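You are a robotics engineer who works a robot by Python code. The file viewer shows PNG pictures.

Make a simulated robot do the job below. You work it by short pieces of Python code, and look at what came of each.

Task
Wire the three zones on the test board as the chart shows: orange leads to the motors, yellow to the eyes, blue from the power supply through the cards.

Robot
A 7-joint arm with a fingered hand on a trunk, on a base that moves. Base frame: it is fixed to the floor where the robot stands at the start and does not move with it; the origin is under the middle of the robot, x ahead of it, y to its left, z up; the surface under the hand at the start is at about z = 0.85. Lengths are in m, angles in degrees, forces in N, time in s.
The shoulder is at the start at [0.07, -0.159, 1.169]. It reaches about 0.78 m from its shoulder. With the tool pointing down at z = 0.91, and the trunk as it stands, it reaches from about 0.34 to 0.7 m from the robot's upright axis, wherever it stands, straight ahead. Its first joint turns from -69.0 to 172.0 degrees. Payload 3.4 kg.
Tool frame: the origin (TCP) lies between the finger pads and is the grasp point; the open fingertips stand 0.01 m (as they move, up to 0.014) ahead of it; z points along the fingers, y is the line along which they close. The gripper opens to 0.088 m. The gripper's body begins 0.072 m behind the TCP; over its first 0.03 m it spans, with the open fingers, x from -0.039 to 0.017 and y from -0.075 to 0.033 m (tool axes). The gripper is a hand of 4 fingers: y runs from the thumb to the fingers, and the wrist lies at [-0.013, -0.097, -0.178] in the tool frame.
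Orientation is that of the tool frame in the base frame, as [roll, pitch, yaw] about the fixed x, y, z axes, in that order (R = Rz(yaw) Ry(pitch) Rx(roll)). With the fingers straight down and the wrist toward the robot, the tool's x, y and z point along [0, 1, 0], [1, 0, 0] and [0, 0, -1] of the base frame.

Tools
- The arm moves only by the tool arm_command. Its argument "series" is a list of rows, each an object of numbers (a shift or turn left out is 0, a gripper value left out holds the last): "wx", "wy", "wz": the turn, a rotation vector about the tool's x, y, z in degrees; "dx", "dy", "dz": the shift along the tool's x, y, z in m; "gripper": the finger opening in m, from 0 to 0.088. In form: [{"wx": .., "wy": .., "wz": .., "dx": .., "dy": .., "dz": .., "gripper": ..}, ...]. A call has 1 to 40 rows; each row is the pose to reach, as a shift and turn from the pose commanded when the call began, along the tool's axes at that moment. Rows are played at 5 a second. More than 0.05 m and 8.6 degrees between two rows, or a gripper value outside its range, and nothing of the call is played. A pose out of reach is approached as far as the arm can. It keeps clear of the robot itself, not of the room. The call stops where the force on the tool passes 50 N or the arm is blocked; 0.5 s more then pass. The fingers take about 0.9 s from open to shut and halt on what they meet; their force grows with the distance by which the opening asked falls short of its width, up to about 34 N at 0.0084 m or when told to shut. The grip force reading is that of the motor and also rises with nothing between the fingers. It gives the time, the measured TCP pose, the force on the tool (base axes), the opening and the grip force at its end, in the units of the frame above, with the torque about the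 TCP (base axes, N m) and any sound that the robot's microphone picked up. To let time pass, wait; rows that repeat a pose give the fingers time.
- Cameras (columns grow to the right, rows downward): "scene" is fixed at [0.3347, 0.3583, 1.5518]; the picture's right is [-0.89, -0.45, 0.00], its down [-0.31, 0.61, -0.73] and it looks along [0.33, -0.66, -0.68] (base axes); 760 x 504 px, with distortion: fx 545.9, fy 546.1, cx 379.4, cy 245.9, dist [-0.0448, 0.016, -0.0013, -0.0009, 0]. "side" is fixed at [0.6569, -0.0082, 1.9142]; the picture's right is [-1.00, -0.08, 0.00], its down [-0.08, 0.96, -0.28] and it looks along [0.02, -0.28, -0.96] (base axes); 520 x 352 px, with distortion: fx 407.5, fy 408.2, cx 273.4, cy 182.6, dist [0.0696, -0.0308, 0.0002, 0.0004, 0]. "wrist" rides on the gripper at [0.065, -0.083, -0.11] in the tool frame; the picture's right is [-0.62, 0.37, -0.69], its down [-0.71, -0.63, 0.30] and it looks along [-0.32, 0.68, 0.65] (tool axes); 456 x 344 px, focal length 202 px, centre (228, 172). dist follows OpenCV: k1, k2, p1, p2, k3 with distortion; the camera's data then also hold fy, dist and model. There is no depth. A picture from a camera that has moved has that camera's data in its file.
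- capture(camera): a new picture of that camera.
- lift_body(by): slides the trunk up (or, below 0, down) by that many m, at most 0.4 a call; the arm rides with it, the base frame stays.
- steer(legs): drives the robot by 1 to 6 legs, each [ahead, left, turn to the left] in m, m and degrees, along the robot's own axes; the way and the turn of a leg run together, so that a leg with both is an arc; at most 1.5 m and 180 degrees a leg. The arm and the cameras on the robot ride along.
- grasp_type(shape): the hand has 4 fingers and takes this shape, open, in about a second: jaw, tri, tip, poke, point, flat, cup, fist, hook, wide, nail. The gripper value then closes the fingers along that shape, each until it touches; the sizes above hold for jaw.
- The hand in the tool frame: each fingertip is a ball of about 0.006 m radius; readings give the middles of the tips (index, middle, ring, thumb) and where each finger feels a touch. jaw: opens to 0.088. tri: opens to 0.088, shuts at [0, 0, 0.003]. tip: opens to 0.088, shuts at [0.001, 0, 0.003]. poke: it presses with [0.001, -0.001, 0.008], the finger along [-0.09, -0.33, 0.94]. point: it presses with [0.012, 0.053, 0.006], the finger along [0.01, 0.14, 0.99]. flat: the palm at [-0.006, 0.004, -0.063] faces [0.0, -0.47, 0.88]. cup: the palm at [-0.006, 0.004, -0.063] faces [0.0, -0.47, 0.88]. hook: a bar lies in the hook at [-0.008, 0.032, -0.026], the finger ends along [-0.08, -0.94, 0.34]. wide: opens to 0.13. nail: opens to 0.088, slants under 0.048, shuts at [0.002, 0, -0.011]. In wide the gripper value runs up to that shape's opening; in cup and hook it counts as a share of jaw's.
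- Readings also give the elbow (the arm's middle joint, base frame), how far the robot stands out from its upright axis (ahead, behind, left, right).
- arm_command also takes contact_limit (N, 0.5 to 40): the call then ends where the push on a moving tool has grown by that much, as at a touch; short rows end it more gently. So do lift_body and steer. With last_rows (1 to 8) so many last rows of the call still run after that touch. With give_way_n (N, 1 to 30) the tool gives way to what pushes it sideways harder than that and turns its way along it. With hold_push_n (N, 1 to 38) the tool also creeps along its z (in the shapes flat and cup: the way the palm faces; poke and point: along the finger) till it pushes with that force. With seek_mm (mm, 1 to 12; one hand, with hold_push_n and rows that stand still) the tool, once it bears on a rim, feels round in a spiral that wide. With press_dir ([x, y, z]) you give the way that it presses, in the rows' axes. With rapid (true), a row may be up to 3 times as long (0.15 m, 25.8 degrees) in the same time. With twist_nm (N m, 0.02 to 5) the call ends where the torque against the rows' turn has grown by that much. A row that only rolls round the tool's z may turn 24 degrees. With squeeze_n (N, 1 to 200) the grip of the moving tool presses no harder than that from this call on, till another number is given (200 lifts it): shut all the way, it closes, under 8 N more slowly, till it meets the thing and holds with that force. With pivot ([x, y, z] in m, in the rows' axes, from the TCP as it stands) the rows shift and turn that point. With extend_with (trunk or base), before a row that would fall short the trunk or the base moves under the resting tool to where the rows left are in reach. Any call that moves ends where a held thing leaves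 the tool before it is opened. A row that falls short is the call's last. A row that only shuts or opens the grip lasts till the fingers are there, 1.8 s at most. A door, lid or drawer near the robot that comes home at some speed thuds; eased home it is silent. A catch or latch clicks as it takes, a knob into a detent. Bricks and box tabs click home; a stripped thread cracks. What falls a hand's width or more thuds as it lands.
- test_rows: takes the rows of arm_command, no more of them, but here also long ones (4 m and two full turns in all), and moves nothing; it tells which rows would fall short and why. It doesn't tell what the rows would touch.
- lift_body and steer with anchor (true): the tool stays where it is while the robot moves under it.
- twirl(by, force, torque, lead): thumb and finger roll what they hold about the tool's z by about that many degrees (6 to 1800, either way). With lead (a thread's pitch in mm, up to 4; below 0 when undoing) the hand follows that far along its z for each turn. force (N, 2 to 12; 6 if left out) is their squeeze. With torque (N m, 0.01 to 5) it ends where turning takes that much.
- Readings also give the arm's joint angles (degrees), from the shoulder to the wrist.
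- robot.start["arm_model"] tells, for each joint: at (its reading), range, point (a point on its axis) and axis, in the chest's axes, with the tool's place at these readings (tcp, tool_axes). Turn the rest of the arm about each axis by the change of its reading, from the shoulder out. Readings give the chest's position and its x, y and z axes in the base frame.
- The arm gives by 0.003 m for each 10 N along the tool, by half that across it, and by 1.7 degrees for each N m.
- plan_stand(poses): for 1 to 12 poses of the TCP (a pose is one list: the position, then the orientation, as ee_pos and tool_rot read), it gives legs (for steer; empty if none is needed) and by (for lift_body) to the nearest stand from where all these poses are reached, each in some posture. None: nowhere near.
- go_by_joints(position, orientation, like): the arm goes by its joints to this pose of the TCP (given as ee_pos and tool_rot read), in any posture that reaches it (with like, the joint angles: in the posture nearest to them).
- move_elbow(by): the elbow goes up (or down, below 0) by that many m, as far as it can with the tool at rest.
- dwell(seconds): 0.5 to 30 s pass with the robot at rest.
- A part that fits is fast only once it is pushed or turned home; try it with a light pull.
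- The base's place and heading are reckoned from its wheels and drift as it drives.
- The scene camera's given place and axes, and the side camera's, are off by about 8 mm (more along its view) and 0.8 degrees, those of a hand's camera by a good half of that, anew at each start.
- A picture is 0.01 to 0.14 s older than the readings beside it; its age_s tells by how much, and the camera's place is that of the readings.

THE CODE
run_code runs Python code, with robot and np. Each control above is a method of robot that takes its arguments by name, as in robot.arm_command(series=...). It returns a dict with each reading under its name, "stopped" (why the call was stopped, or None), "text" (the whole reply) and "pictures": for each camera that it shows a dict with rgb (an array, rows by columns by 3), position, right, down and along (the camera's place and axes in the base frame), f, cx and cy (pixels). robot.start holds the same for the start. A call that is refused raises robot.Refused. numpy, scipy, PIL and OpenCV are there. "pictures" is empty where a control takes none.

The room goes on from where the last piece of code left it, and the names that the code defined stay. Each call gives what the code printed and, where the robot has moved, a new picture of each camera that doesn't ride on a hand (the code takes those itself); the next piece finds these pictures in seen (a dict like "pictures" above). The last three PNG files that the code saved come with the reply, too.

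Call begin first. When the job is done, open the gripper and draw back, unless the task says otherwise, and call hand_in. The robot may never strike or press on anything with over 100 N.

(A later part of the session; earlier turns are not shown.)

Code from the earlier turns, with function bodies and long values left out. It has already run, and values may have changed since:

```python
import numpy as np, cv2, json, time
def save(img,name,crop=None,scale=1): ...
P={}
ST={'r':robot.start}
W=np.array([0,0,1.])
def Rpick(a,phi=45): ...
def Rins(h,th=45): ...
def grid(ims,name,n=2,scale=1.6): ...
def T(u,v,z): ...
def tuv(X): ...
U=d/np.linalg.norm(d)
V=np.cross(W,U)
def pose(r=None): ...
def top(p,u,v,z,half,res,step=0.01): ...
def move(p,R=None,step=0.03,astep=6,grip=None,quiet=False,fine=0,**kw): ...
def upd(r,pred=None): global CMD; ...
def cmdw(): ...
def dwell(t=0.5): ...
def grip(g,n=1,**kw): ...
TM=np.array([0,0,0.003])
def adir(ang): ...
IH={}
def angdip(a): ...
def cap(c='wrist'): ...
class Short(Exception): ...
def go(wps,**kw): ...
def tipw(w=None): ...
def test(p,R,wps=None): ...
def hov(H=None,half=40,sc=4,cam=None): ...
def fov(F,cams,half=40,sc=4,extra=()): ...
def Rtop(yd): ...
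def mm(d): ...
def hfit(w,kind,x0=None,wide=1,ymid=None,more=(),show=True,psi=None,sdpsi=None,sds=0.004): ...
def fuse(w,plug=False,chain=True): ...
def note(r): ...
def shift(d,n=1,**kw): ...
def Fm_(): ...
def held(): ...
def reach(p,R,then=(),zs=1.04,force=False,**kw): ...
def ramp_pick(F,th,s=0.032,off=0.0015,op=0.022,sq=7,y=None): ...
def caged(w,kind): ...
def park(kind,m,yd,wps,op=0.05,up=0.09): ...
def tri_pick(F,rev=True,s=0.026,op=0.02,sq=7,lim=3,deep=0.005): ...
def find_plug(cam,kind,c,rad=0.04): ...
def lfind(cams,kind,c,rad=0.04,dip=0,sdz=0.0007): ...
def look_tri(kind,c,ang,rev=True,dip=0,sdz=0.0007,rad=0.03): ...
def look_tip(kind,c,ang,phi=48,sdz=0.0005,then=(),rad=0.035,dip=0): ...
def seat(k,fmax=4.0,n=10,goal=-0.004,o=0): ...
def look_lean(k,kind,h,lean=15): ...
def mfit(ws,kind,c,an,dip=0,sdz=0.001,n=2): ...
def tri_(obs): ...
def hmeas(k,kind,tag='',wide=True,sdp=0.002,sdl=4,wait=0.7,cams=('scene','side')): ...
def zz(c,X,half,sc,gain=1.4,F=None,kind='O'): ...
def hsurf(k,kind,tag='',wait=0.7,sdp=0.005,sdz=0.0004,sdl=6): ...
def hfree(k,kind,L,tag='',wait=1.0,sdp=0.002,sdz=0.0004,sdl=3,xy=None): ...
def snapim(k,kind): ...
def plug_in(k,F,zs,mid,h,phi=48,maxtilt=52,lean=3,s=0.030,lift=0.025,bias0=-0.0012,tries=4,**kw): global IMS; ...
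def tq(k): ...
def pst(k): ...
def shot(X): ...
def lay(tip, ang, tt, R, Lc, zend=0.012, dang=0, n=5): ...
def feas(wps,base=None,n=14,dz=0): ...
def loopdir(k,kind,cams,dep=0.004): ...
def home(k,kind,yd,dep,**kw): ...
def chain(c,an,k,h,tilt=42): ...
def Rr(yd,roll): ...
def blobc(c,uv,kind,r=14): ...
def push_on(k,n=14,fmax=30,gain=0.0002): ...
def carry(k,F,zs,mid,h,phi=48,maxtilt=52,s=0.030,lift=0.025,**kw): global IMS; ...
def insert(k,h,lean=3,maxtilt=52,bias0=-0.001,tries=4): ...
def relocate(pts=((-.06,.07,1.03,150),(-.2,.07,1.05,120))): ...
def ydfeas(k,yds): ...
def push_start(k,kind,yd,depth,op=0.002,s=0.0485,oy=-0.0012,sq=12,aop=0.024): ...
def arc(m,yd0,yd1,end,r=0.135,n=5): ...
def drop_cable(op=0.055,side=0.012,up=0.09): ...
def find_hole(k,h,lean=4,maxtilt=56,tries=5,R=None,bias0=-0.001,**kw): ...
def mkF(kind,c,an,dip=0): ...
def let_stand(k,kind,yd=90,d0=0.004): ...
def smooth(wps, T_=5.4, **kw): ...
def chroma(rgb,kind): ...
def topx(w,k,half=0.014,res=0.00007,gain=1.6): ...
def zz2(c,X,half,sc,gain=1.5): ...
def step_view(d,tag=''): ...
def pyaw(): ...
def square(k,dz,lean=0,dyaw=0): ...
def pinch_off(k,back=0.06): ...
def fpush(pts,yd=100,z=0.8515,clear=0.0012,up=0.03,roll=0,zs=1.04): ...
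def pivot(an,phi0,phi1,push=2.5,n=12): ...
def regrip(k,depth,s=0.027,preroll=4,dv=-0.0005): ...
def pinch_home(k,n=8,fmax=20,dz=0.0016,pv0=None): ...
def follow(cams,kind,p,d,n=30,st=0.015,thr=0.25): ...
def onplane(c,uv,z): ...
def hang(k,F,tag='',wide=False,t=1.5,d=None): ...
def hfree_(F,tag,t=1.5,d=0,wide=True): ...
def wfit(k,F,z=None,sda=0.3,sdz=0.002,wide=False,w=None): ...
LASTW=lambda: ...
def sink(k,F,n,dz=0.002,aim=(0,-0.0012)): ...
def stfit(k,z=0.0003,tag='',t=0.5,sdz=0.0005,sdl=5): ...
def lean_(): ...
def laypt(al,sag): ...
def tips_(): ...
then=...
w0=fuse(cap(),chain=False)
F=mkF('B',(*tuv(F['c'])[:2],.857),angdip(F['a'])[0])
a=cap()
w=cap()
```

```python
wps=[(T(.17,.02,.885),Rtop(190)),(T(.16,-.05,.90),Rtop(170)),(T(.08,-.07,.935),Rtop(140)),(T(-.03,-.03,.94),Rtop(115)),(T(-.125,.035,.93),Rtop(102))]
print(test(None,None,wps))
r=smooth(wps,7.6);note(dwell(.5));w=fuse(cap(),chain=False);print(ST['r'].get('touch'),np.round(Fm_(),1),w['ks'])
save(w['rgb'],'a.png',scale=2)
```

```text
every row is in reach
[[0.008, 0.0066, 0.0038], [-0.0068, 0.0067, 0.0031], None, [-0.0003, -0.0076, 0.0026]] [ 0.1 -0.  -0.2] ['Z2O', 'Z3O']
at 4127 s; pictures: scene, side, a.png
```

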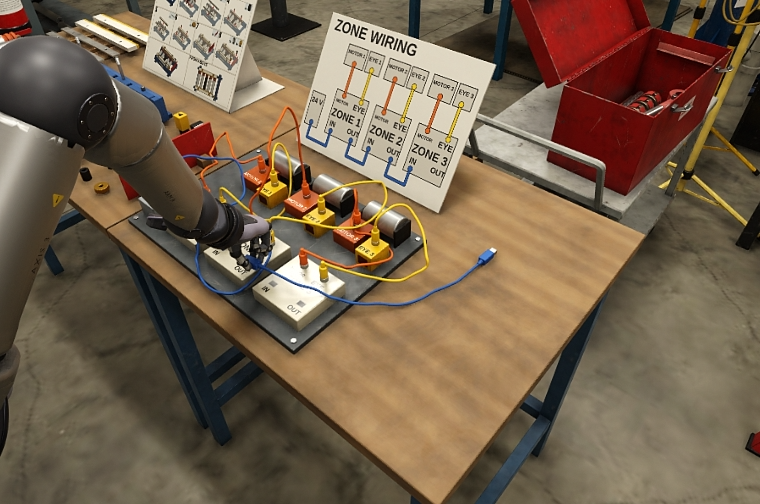

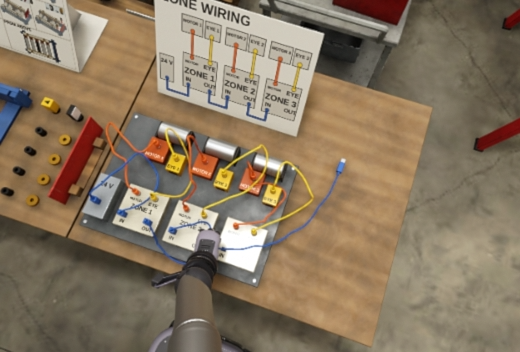

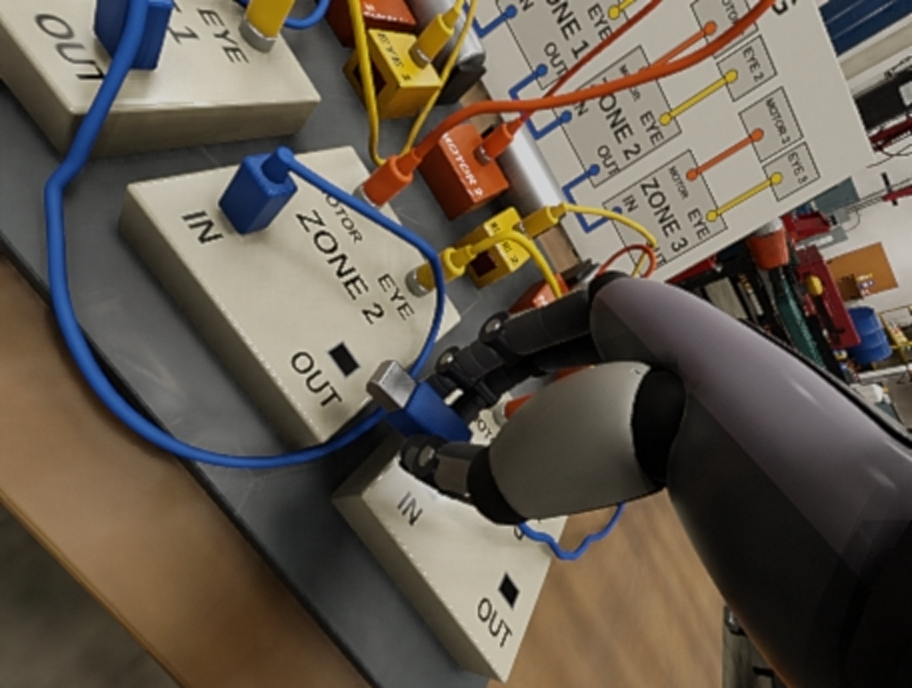

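```python
IH.update(psi0=0,sdpsi=2);hfit(w,'B',[.027,0,90,0,0,0],wide=1);t_,a_=tipw(w);c_=t_-a_*0.0265;print(tuv(c_),angdip(a_));im=hov()
d=T(-.1262,.034,.903)-c_;shift(d,6,contact_limit=2);note(dwell(.5));w=fuse(cap(),chain=False);hfit(w,'B',wide=0);t_,a_=tipw(w);c_=t_-a_*0.0265;print(tuv(c_),angdip(a_),np.round(Fm_(),1))
d=T(-.1262,.034,.8968)-c_;r=shift(d,5,contact_limit=1.5);note(dwell(.5));w=fuse(cap(),chain=False);hfit(w,'B',wide=0);t_,a_=tipw(w);c_=t_-a_*0.0265;print(tuv(c_),angdip(a_),np.round(Fm_(),1),ST['r'].get('touch'))
grid([im,hov()],'a.png',2,1.5);save(top(w,-.125,.04,.8912,0.05,0.00018),'b.png')
```

```text
hand [29.4  2.  92.1 -1.1  0.2 -1. ] sc 94
[-0.1292  0.0336  0.9292] (np.float64(-166.79842313561224), np.float64(-2.3537474079651637))
hand [29.4  2.6 90.7 -1.7 -0.1 -3. ] sc 78
[-0.1256  0.0326  0.9029] (np.float64(-166.30790917098878), np.float64(-1.0094906060174431)) [ 0.  -0.  -0.2]
hand [29.3  2.  91.2 -2.6 -0.3 -2.2] sc 70
[-0.1269  0.0343  0.8997] (np.float64(-165.3029308336347), np.float64(-1.467471501845428)) [ 0.2 -0.1  0.2] [[0.008, 0.0071, 0.004], [-0.0068, 0.0073, 0.0036], None, [-0.0005, -0.0086, 0.0032]]
at 4132 s; pictures: scene, side, a.png, b.png
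```

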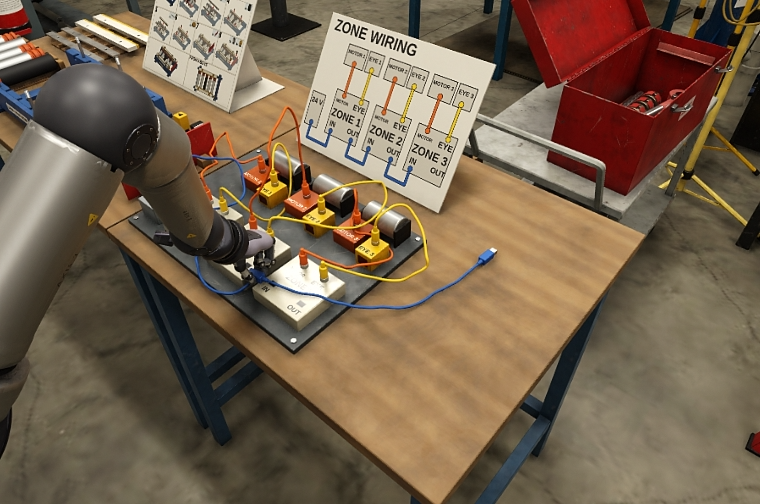

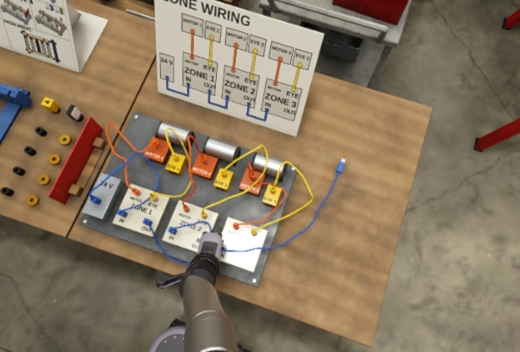

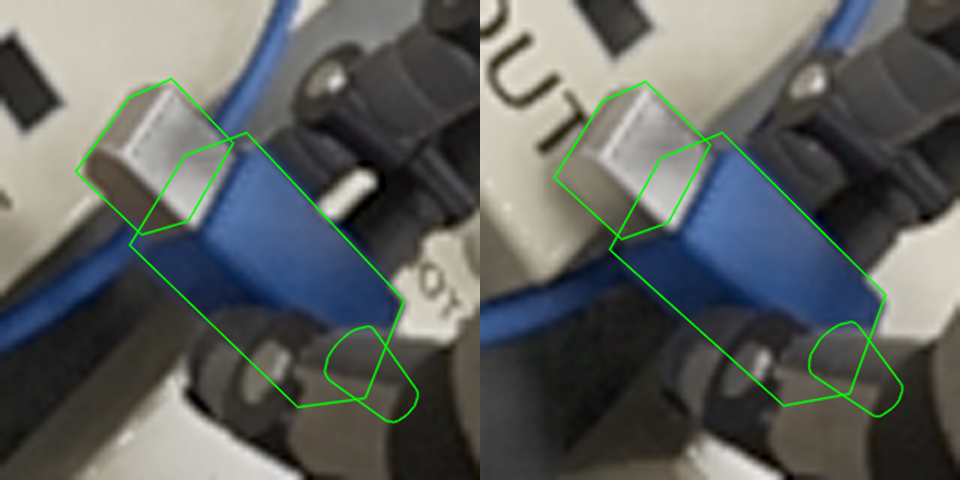

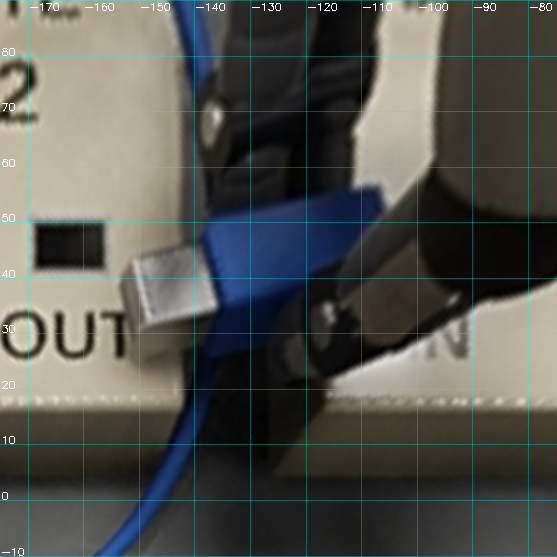

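```python
r=shift(-0.001*U-0.0028*W,3,contact_limit=1.5);note(dwell(.5));print(np.round(Fm_(),1))
for g in(0.016,0.021): note(grip(g,2))
shift(0.03*W,5);note(dwell(.5));w=fuse(cap(),chain=False);F=mfit([w],'B',(-.126,.035,.8967),-166,sdz=.0006);save(fov(F,[w],45,6),'a.png')
```

```text
[ 0.3 -0.3  0.4]
B centre [-0.126   0.0344  0.8993] ang/dip [-167.3    5.8] y [-0.22  0.98 -0.02] sc 149 sg [0.2 0.4 0.6 1.3 1.9 2. ]
at 4138 s; pictures: scene, side, a.png
```

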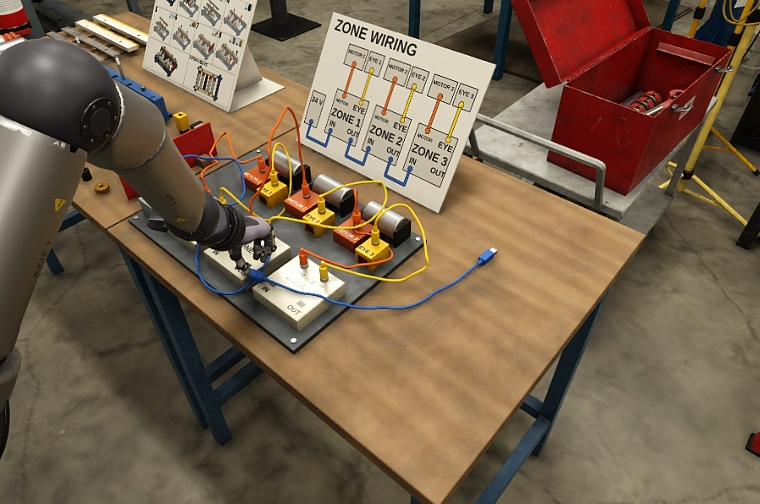

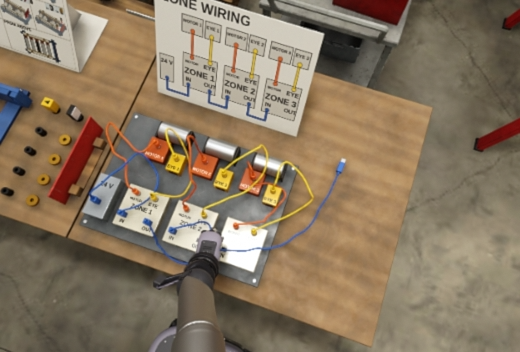

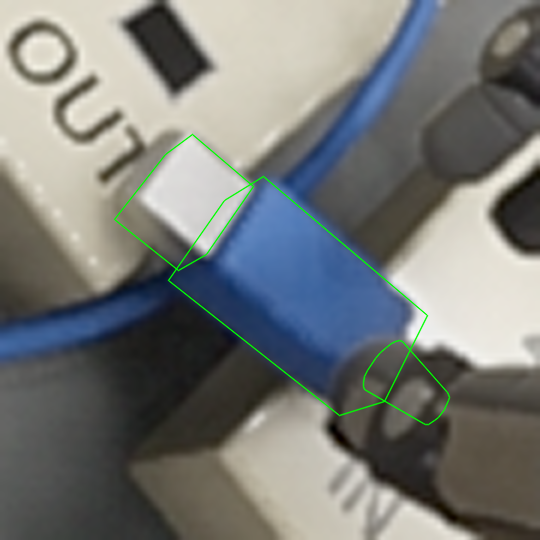

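```python
k='Z2O'
def gap_approach(F,k,phi=46):
    an=angdip(F['a'])[0];c=tuv(F['c']);F=mkF('B',(c[0],c[1],.898),an,2);R=Rpick(adir(an),phi);g=F['c']-R@TM
    ch=chain(tuv(F['c']),an,k,90);pre=[(g+0.06*W,Rpick(adir(an),20))]
    t=test(None,None,pre+ch)
    if not t.startswith('every'): raise Short(t)
    go(pre,quiet=True)
    if ST['r']['shape']!='tip': upd(robot.grasp_type(shape='tip'))
    grip(0.021,2);go([(g+0.035*W,R)],quiet=True);r=move(g+0.011*W,R,step=0.005,contact_limit=2,quiet=True);note(dwell(.5));w=fuse(cap(),chain=False);print(w['ks'],r['stopped'],ST['r'].get('touch'))
    F=mfit([w],'B',tuv(F['c']),an,2,sdz=0.0008);ims=[fov(F,[w],45,5)];p,Rm=w['tool']
    d=F['c']-F['a']*0.001-(p+Rm@TM);d[2]=0.8982-(p+Rm@TM)[2]
    shift(d*[.8,.8,0.4],3);r=shift(d*[0,0,0.6],5,contact_limit=1.5);note(dwell(.5));w=fuse(cap(),chain=False);p,Rm=w['tool']
    print(r['stopped'],ST['r'].get('touch'),np.round(Fm_(),1),'pinch',tuv(p+Rm@TM))
    F=mfit([w],'B',tuv(F['c']),an,2,sdz=0.0008);print('lat %.1f'%((F['c']-p)@Rm[:,1]*1e3),'along %.1f'%((F['c']-p-Rm@TM)@F['a']*1e3),mm(F['c']-(p+Rm@TM)));ims.append(fov(F,[w],45,5));grid(ims,'a.png',2,1)
    return F,p,Rm
F,p,Rm=gap_approach(F,k)
```

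```text
[] None None
B centre [-0.1253  0.0364  0.898 ] ang/dip [-164.3    1.4] y [-0.27  0.96 -0.  ] sc 95 sg [0.5 0.5 0.8 1.7 2.4 2.3]
None None [0.3 0.  0.1] pinch [-0.1249  0.0355  0.8991]
B centre [-0.1256  0.0356  0.898 ] ang/dip [-163.9    1.4] y [-0.28  0.96  0.02] sc 111 sg [0.5 0.5 0.7 1.6 2.2 1.9]
lat 0.3 along 0.7 [-0.7  0.1 -1.1]
at 4149 s; pictures: scene, side, a.png
```

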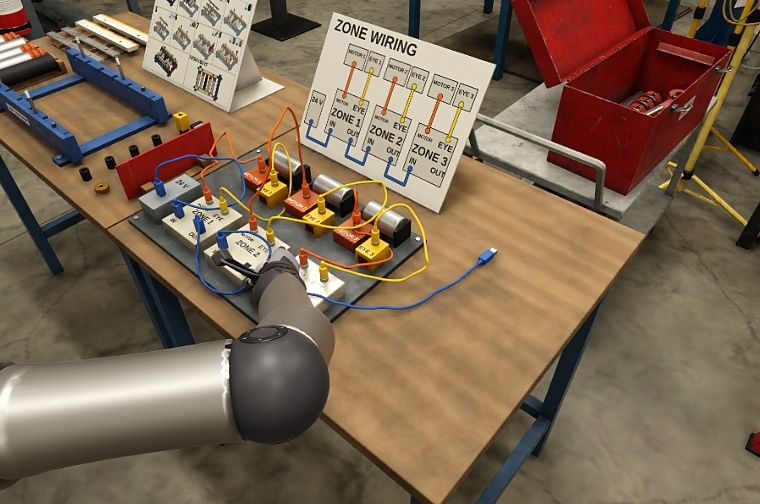

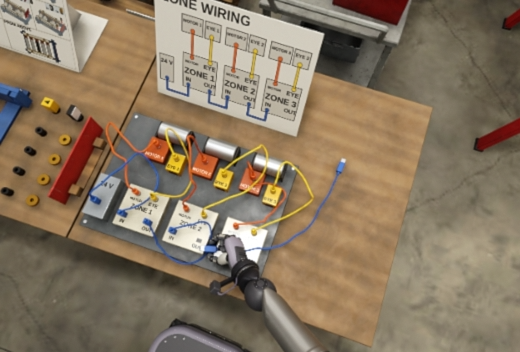

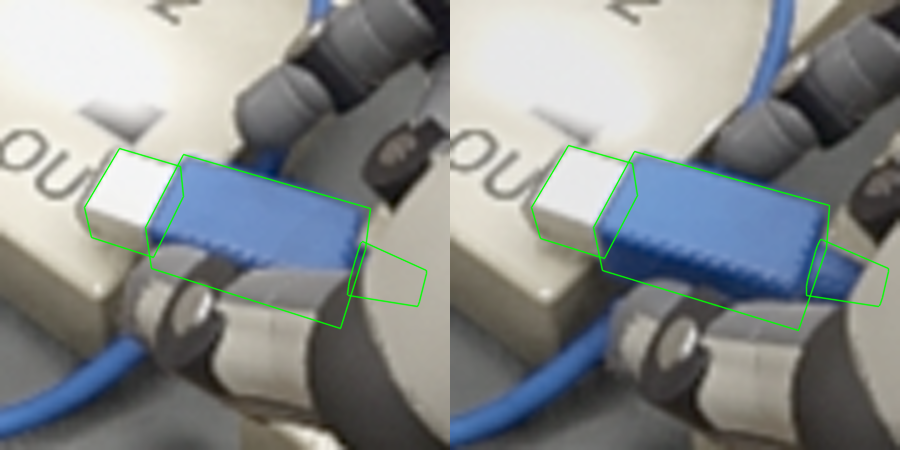

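```python
def gap_close(F,Rm):
    r=grip(0.0,3,squeeze_n=7);a=Rm.T@F['a'];IH.update(psi0=0,sdpsi=2.5)
    note(dwell(.5));hfit(cap(),'B',[.026,0,np.degrees(np.arctan2(a[0],a[2])),0,0,0],wide=1);print(tips_(),ST['r'].get('touch'));ims=[hov()]
    if not held(): return False,ims
    grip(0.0,1,squeeze_n=11);shift(0.012*W,4);note(dwell(.5));hfit(cap(),'B');print(tips_(),np.round(Fm_(),1));ims.append(hov())
    return held() and abs(IH['h'][1])<0.0025,ims
def carry_to(k,an,ims):
    grip(0.0,1,squeeze_n=13);c=tuv(pose()[0]);pk=tuv(P[k]);f=lambda t:c[0]+(pk[0]-c[0])*t
    wps=[(T(f(.1),.038,.945),Rpick(adir(an+3),42)),(T(f(.4),.038,.965),Rpick(adir(-137),20)),(T(f(.7),.04,.965),Rpick(adir(-112),-10)),(P[k]+0.06*W,Rins(adir(90),38))]
    print(test(None,None,wps))
    for q in wps:
        go([q],quiet=True,step=0.012,astep=5);note(dwell(.5));hfit(cap(),'B');print(tips_(),np.round(Fm_(),1),held());ims.append(hov())
        if not held() or abs(IH['h'][1])>0.003 or not 22<IH['h'][2]<60: return False
    return True
shift(-0.001*W,2);note(dwell(.5));print(ST['r'].get('touch'))
ok,ims=gap_close(F,Rm)
if ok: ok=carry_to(k,angdip(F['a'])[0],ims)
print(ok);grid(ims,'a.png',3,1.1);save(cap()['rgb'],'b.png',scale=2)
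```

```text
None
hand [24.2  1.8 43.  -2.3  0.3 -0.8] sc 65
[[1.6, 9.7, 4.4], [0.5, -12.0, 3.0]] [[0.0, 0.0067, 0.0028], None, None, [-0.0003, -0.0077, 0.0035]]
hand [24.3  2.3 43.7 -2.9 -0.   1.4] sc 84
[[0.7, 9.9, 4.0], [0.0, -11.0, 1.7]] [ 0.2 -0.3  0.1]
every row is in reach
hand [27.3  2.5 10.8 -1.1 -0.   2.4] sc 15
[[9.1, 7.2, 2.8], [-4.6, -9.1, 1.4]] [-0.1 -0.4 -0.6] True
False
at 4157 s; pictures: scene, side, a.png, b.png
```

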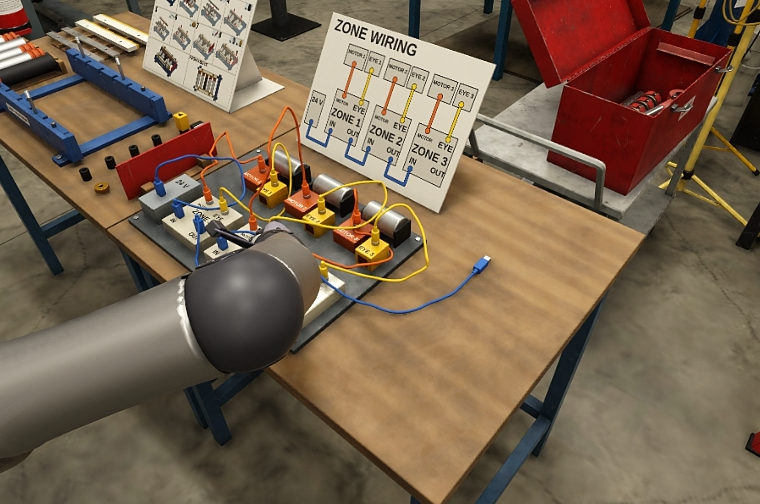

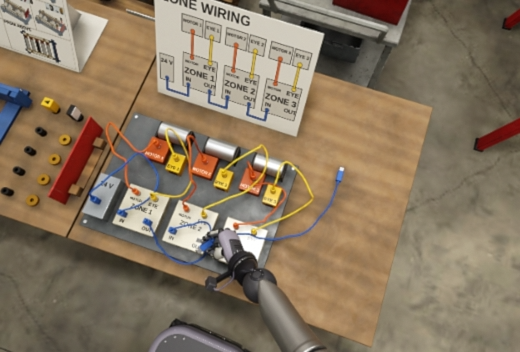

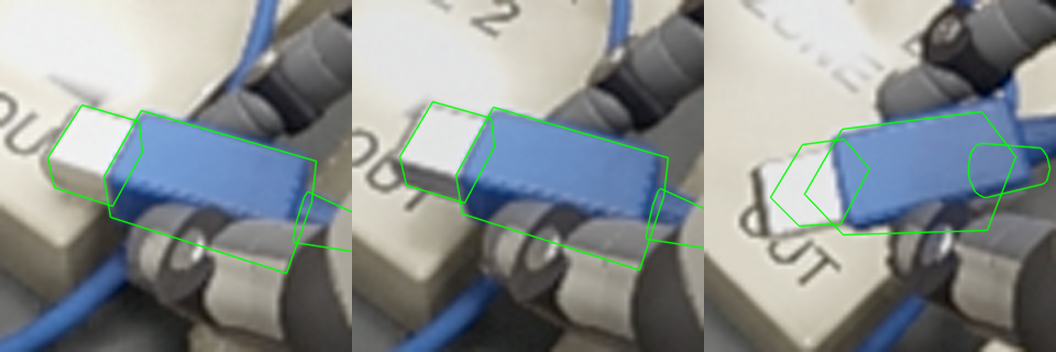

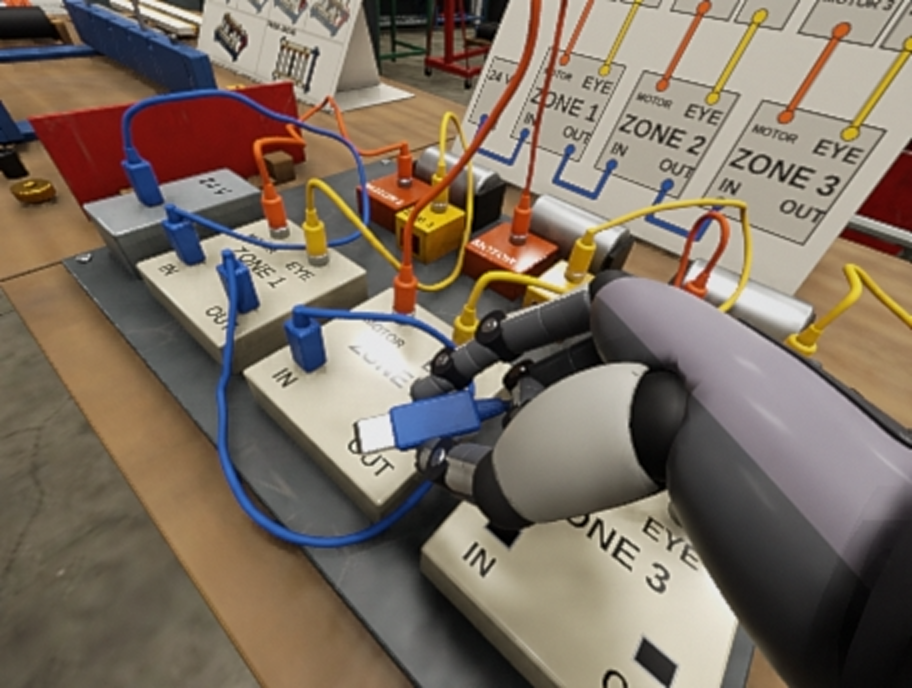

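```python
p,R=cmdw();go([(T(-.126,.044,.922),R)],quiet=True,step=0.008);ims=[]
for sq in(10,7,5):
    grip(0.0,3,squeeze_n=sq);note(dwell(.5));w=cap();print(sq,tips_(),ST['r'].get('touch'),ST['r']['gripper_force']);ims.append(zz2(w,w['tool'][0],45,4))
grid(ims,'a.png',3,1.2)
```

```text
10 [[-0.4, 10.1, 4.1], [-4.9, -10.6, 1.5]] [[-0.0009, 0.0085, 0.0035], None, None, [-0.0044, -0.0067, 0.0015]] 10.2
7 [[-0.8, 10.7, 4.2], [-4.6, -11.4, 0.8]] [[-0.0007, 0.0076, 0.0033], None, None, [-0.0034, -0.0069, 0.003]] 7.3
5 [[0.8, 11.0, 3.5], [-4.0, -11.0, 3.2]] [[-0.0002, 0.0083, 0.0044], None, None, [-0.0027, -0.007, 0.0025]] 5.5
at 4163 s; pictures: scene, side, a.png
```

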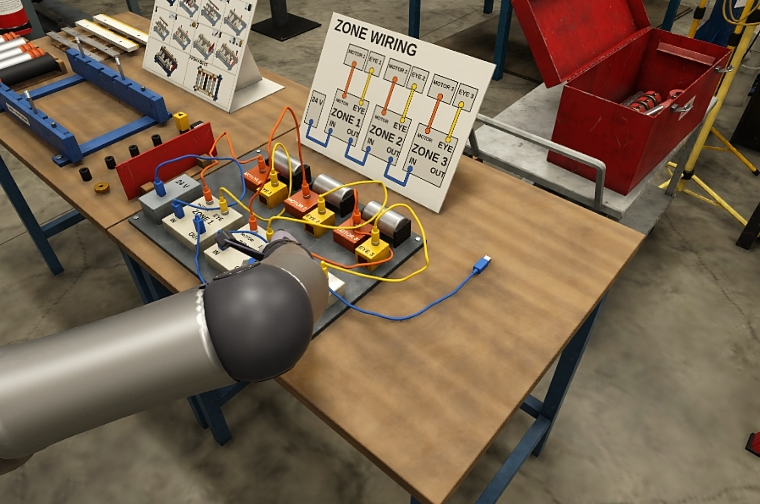

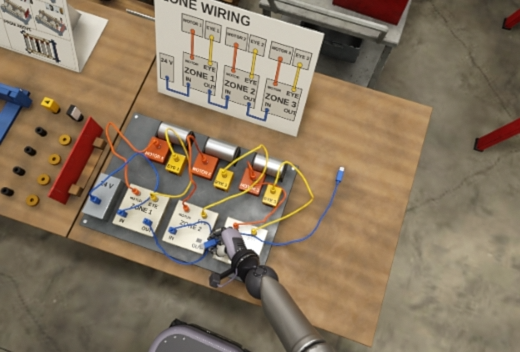

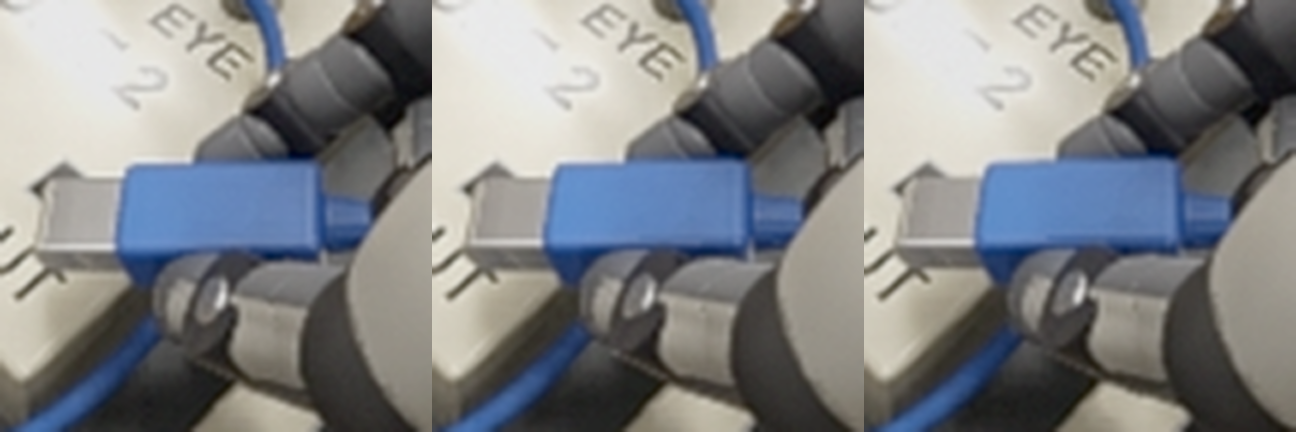

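```python
grip(0.0,2,squeeze_n=7);note(dwell(.5));w=fuse(cap(),chain=False);best=None
for ps in(-16,-8,0):
  for ro in(-10,5):
    H=hfit(w,'B',[.025,0.002,28,ps,0,ro],wide=1,psi=ps,sdpsi=5)
    if best is None or H['sc']>best['sc']: best=H
IH.update(best);t_,a_=tipw(w);print(tuv(t_),angdip(a_),tips_());save(hov(sc=7),'a.png')
```

```text
hand [ 24.1   0.4  41.3 -21.   -0.2  -6.1] sc 68
hand [ 24.3   0.4  42.2 -21.6  -0.2   8.2] sc 87
hand [ 23.9   0.7  37.  -18.7  -0.2  -9.5] sc 64
hand [ 24.    0.4  38.4 -18.9  -0.3   9. ] sc 74
hand [ 23.9   1.   37.7 -10.   -0.1 -18.3] sc 38
hand [24.   0.9 18.8 -5.4 -0.2 12.3] sc 48
[-0.1462  0.0294  0.9174] (np.float64(-139.38052429019504), np.float64(5.2285433178995)) [[1.1, 11.4, 4.5], [-3.7, -10.9, 3.5]]
at 4167 s; pictures: scene, side, a.png
```

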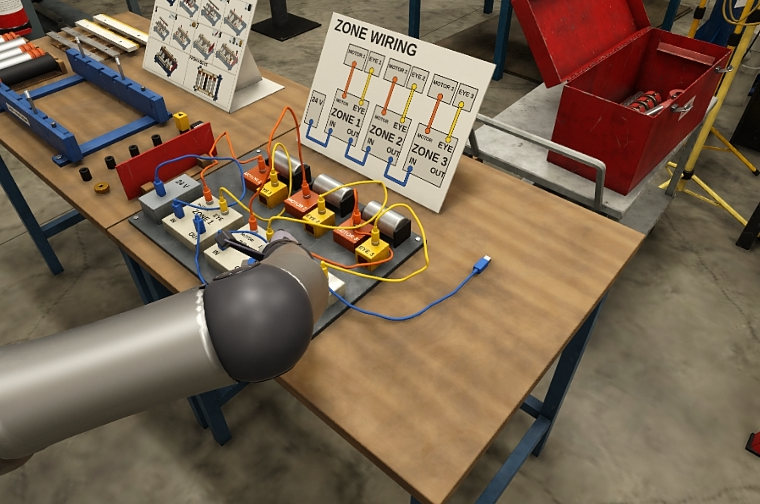

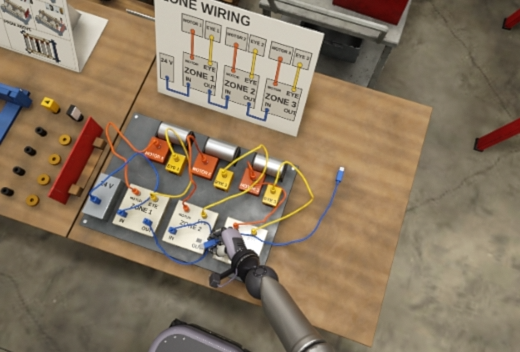

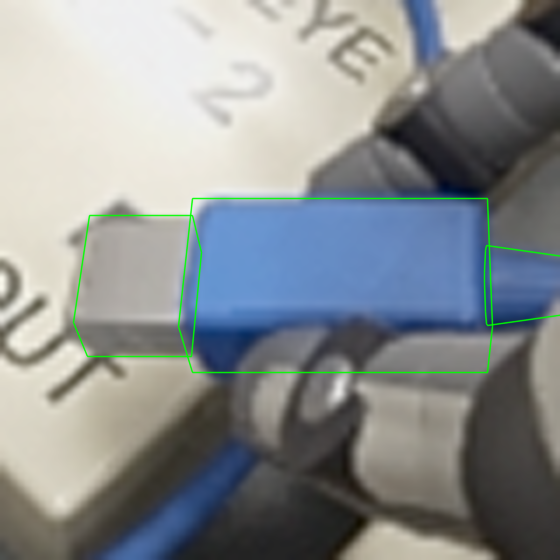

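```python
def refit_():
    note(dwell(.5));w=fuse(cap(),chain=False);best=None;h0=IH['h'].copy()
    for dp in(0,8,-8):
        H=hfit(w,'B',h0,wide=1,psi=h0[3]+dp,sdpsi=6,show=False)
        if best is None or H['sc']>best['sc']: best=H
    IH.update(best);IH['psi0']=IH['h'][3];IH['sdpsi']=4;print(np.round(IH['h']*[1e3,1e3,1,1,1e3,1],1),'sc %.0f'%IH['sc'],tips_(),np.round(Fm_(),1),held());return hov()
grip(0.0,1,squeeze_n=8);ims=[]
wps=[(T(-.128,.04,.945),Rpick(adir(-158),40)),(T(-.135,.035,.96),Rpick(adir(-137),20)),(T(-.15,.035,.96),Rpick(adir(-112),-10)),(P[k]+0.06*W-0.005*V,Rins(adir(90),38))]
print(test(None,None,wps))
for q in wps:
    go([q],quiet=True,step=0.012,astep=5);ims.append(refit_())
    if not held() or abs(IH['h'][1])>0.003 or not 22<IH['h'][2]<62 or abs(IH['h'][3])>30: break
grid(ims,'a.png',4,1.1);save(cap()['rgb'],'b.png',scale=2)
```

```text
every row is in reach
[ 25.4   0.3  51.2 -13.9  -0.    5.1] sc 113 [[-0.3, 10.1, 3.7], [-1.0, -10.6, 2.2]] [ 0.1 -0.4 -0.2] True
[ 25.3   0.4  49.1 -11.3   0.1   4.4] sc 101 [[-0.3, 9.5, 4.2], [-1.0, -10.6, 2.2]] [ 0.2  0.  -0.2] True
[ 25.3   0.4  50.9 -12.1   0.1   8.1] sc 106 [[-0.3, 9.5, 4.2], [-1.0, -10.6, 2.2]] [-0.  -0.   0.2] True
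[25.2  2.1 51.5 -9.6  0.3 12.5] sc 126 [[1.6, 8.0, 3.0], [0.2, -13.4, 2.8]] [ 0.1 -0.1 -0.5] True
at 4179 s; pictures: scene, side, a.png, b.png
```

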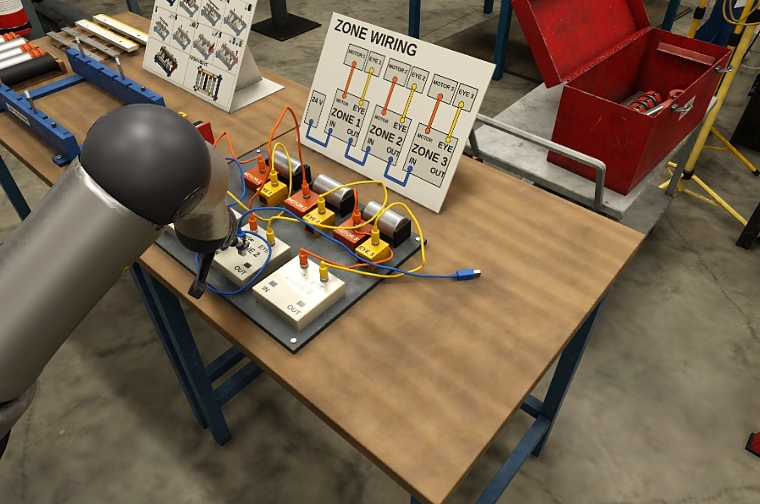

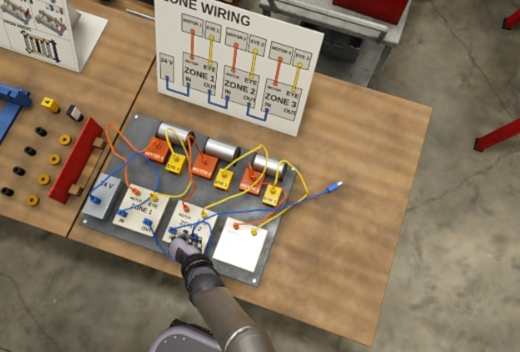

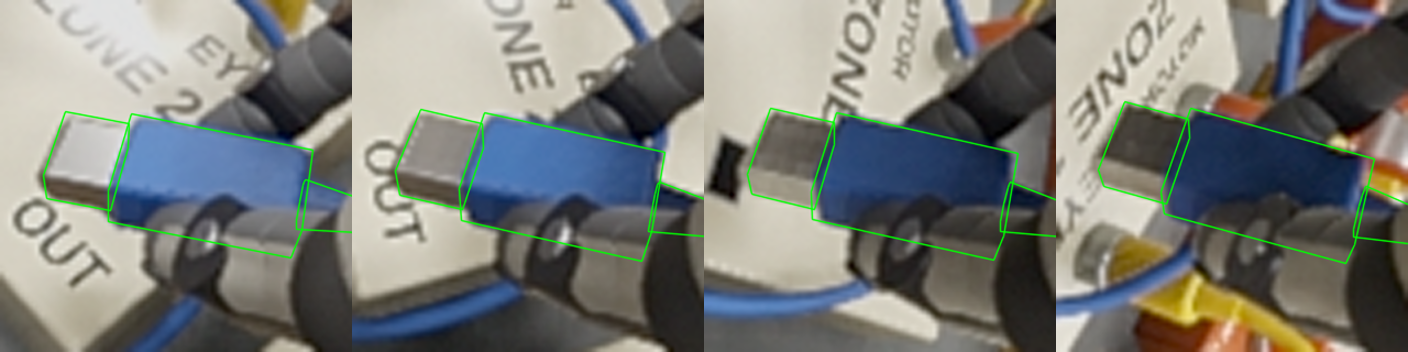

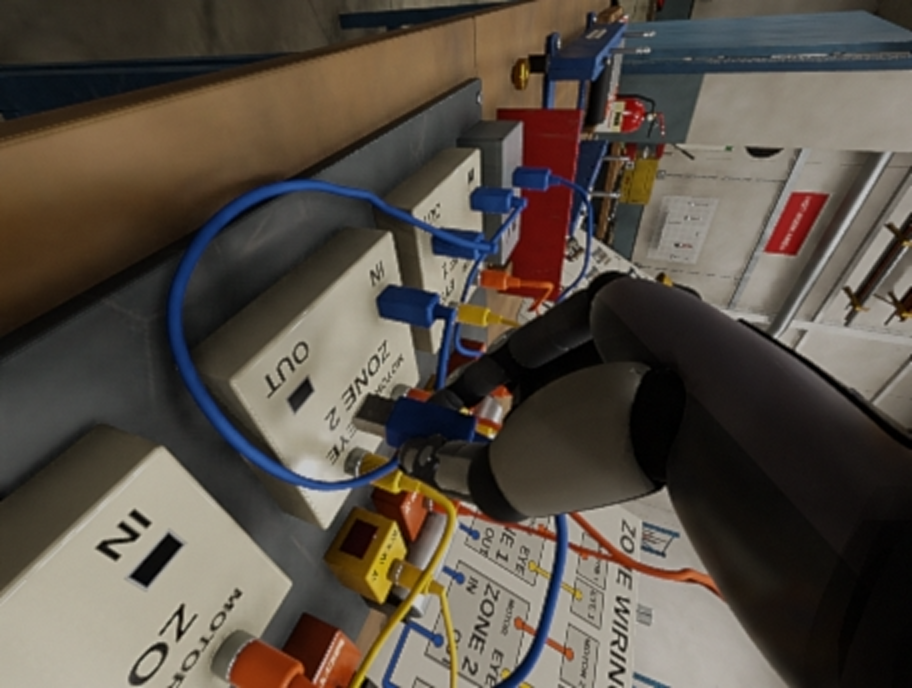

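```python
VW=[]
print(square(k,0.018));im=refit_();print(square(k,0.010));e=step_view(np.zeros(3),'sq');print('yaw',pyaw(),tips_())
grid([v for v in VW],'a.png',1,0.9);save(cap()['rgb'],'b.png',scale=2)
```

```text
77.35319160012895
[ 25.5   2.2  54.2 -10.2  -0.   -0.5] sc 135 [[1.6, 8.0, 3.0], [0.2, -13.4, 2.8]] [-0.2  0.7  0.1] True
90.50834174076783
 sq    tip [-1.3  4.6 10.9] lean [-1. -2.] h [ 25.4   1.2  52.6 -11.2  -2.6] sc123 F [-0.2 -0.2 -0.3] gf 8.2 2 ncc0.00
yaw -2.0927351874544797 [[0.8, 8.9, 3.8], [-1.1, -11.9, 2.8]]
at 4183 s; pictures: scene, side, a.png, b.png
```

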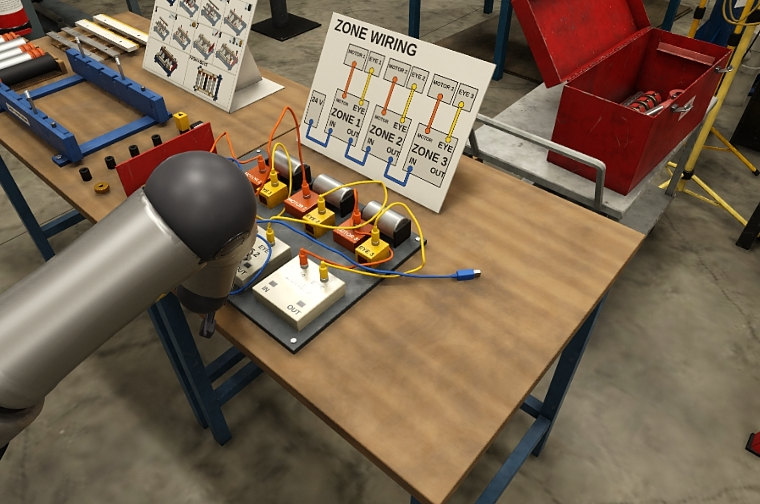

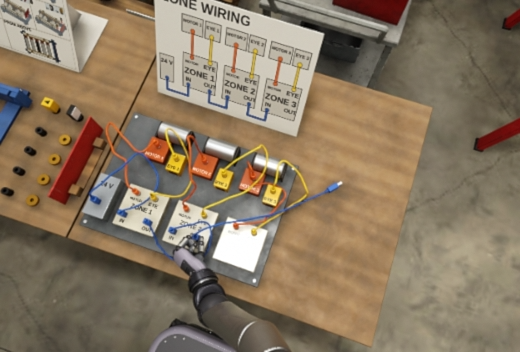

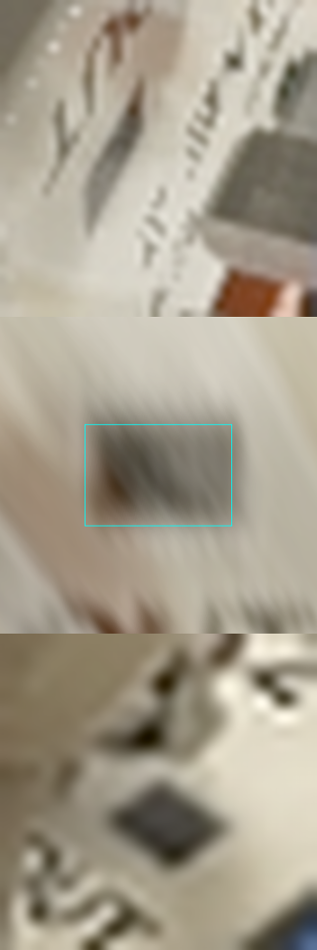

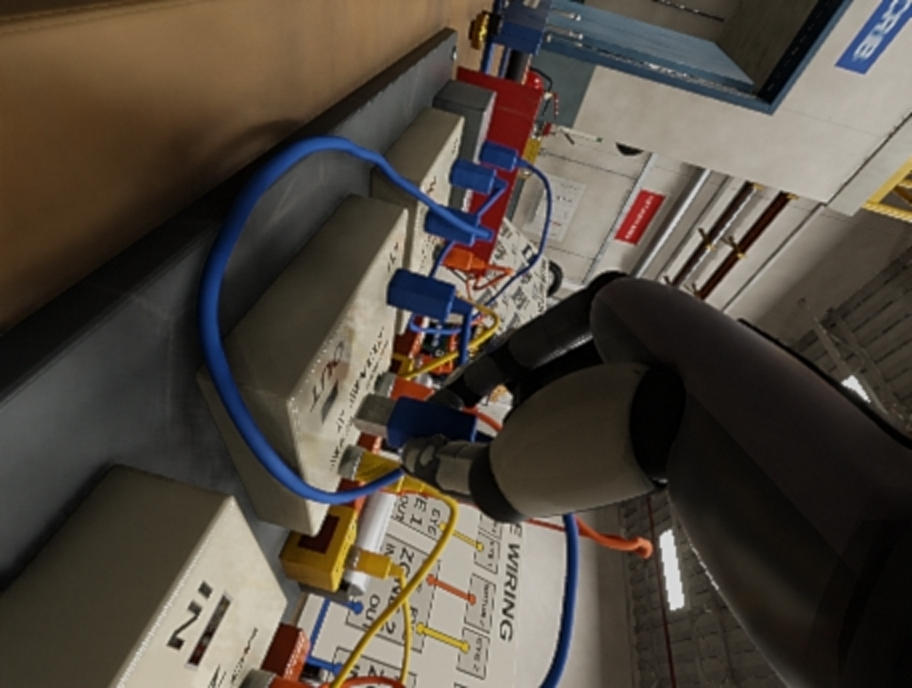

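```python
VW=[]
print(square(k,0.009,lean=10));e=step_view(np.zeros(3),'sq');print('yaw',pyaw(),tips_())
aim=0.0010*U-0.003*V
for z in(0.006,0.0035):
    e=step_view(aim+z*W-e,'al');print('yaw',pyaw())
grid(VW,'a.png',3,0.9)
```

```text
94.52313496687054
 sq    tip [-0.1  1.1  9.9] lean [-1. 10.] h [ 25.5   1.1  52.3 -11.3  -0.9] sc120 F [ 0.  -0.4 -0.1] gf 8.4 2 ncc0.00
yaw 1.569216065939088 [[0.8, 8.9, 3.8], [-1.1, -11.9, 2.8]]
 al    tip [-0.5 -4.2  5.8] lean [ 2. 11.] h [25.8  1.7 53.2 -8.4  0.2] sc114 F [ 0.3 -0.4  0.3] gf 8.4 1 ncc0.00
yaw 2.7616614443471974
 al    tip [ 1.1 -2.5  3.4] lean [ 2. 11.] h [25.8  1.6 53.3 -8.6 -0.3] sc114 F [-0.3  0.1 -0.1] gf 8.2 1 ncc0.00
yaw 2.057133296983693
at 4187 s; pictures: scene, side, a.png
```

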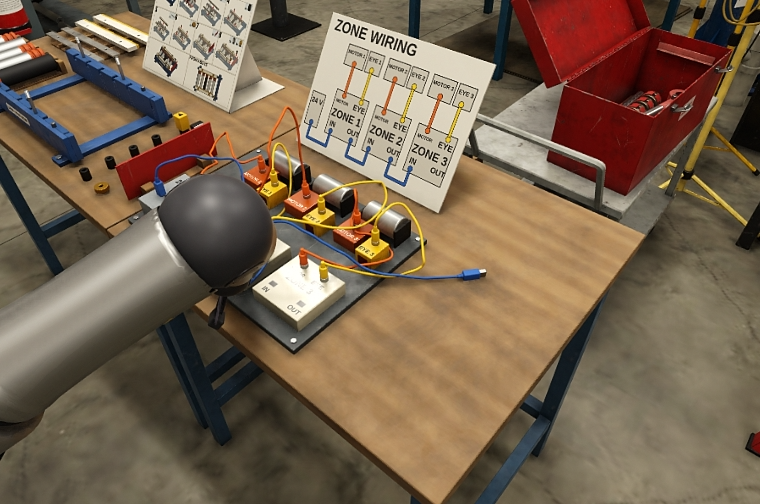

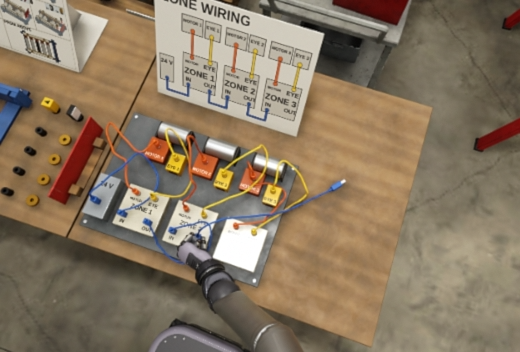

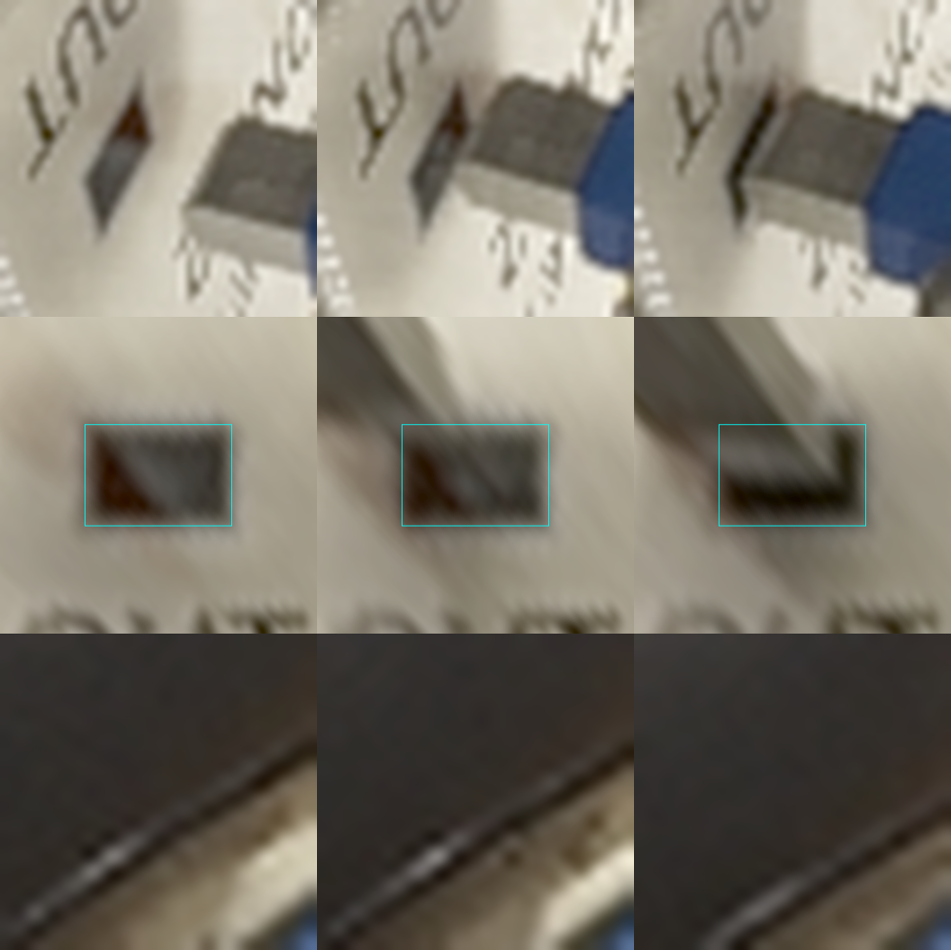

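```python
VW=[]
for i in range(5):
    e=step_view(-0.0011*W,'dn')
    if Fm_()[2]>0.9: break
grid([v[:704] for v in VW],'a.png',len(VW),0.85)
```

```text
dn    tip [ 0.2 -2.4  2.5] lean [ 2. 10.] h [25.6  1.6 52.6 -7.9 -0.9] sc119 F [ 0.4 -0.2  0.3] gf 8.0 1 ncc0.00
 dn    tip [ 0.6 -2.7  2.7] lean [ 0. 11.] h [25.1  1.5 53.9 -9.6 -2. ] sc115 F [-0.1 -0.1  1. ] gf 7.2 1 ncc0.00
at 4190 s; pictures: scene, side, a.png
```

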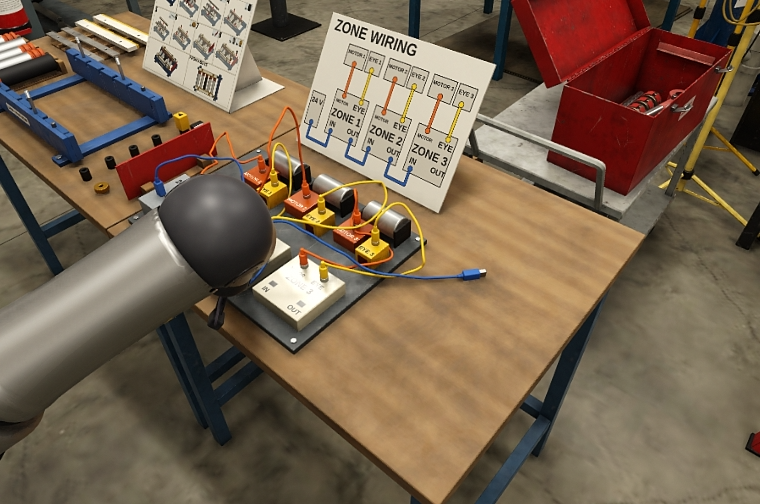

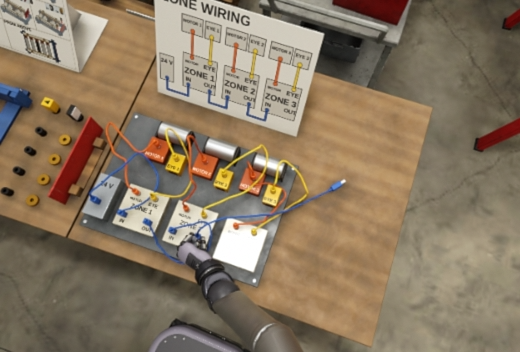

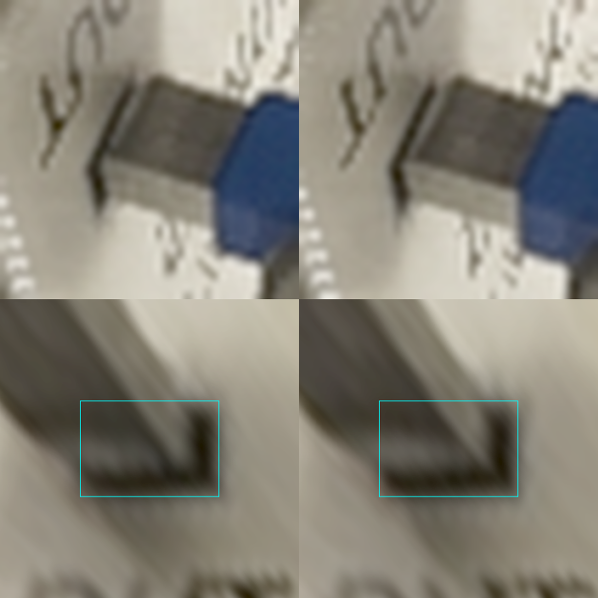

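```python
VW=[]
shift(0.0012*W);note(dwell(.5));e=step_view(0.0019*U,'corr')
for i in range(4):
    e=step_view(-0.0011*W,'dn')
    if Fm_()[2]>0.9: break
grid([v[:704] for v in VW],'a.png',len(VW),0.85)
```

```text
corr  tip [ 1.6 -1.8  2.4] lean [ 2. 10.] h [25.1  1.6 52.  -8.1 -0.1] sc110 F [-0.1 -0.4  0.7] gf 8.0 1 ncc0.00
 dn    tip [ 1.7 -1.7  2.2] lean [2. 9.] h [24.8  1.8 51.5 -8.5 -0.6] sc106 F [-0.1 -0.5  1. ] gf 7.9 1 ncc0.00
at 4193 s; pictures: scene, side, a.png
```

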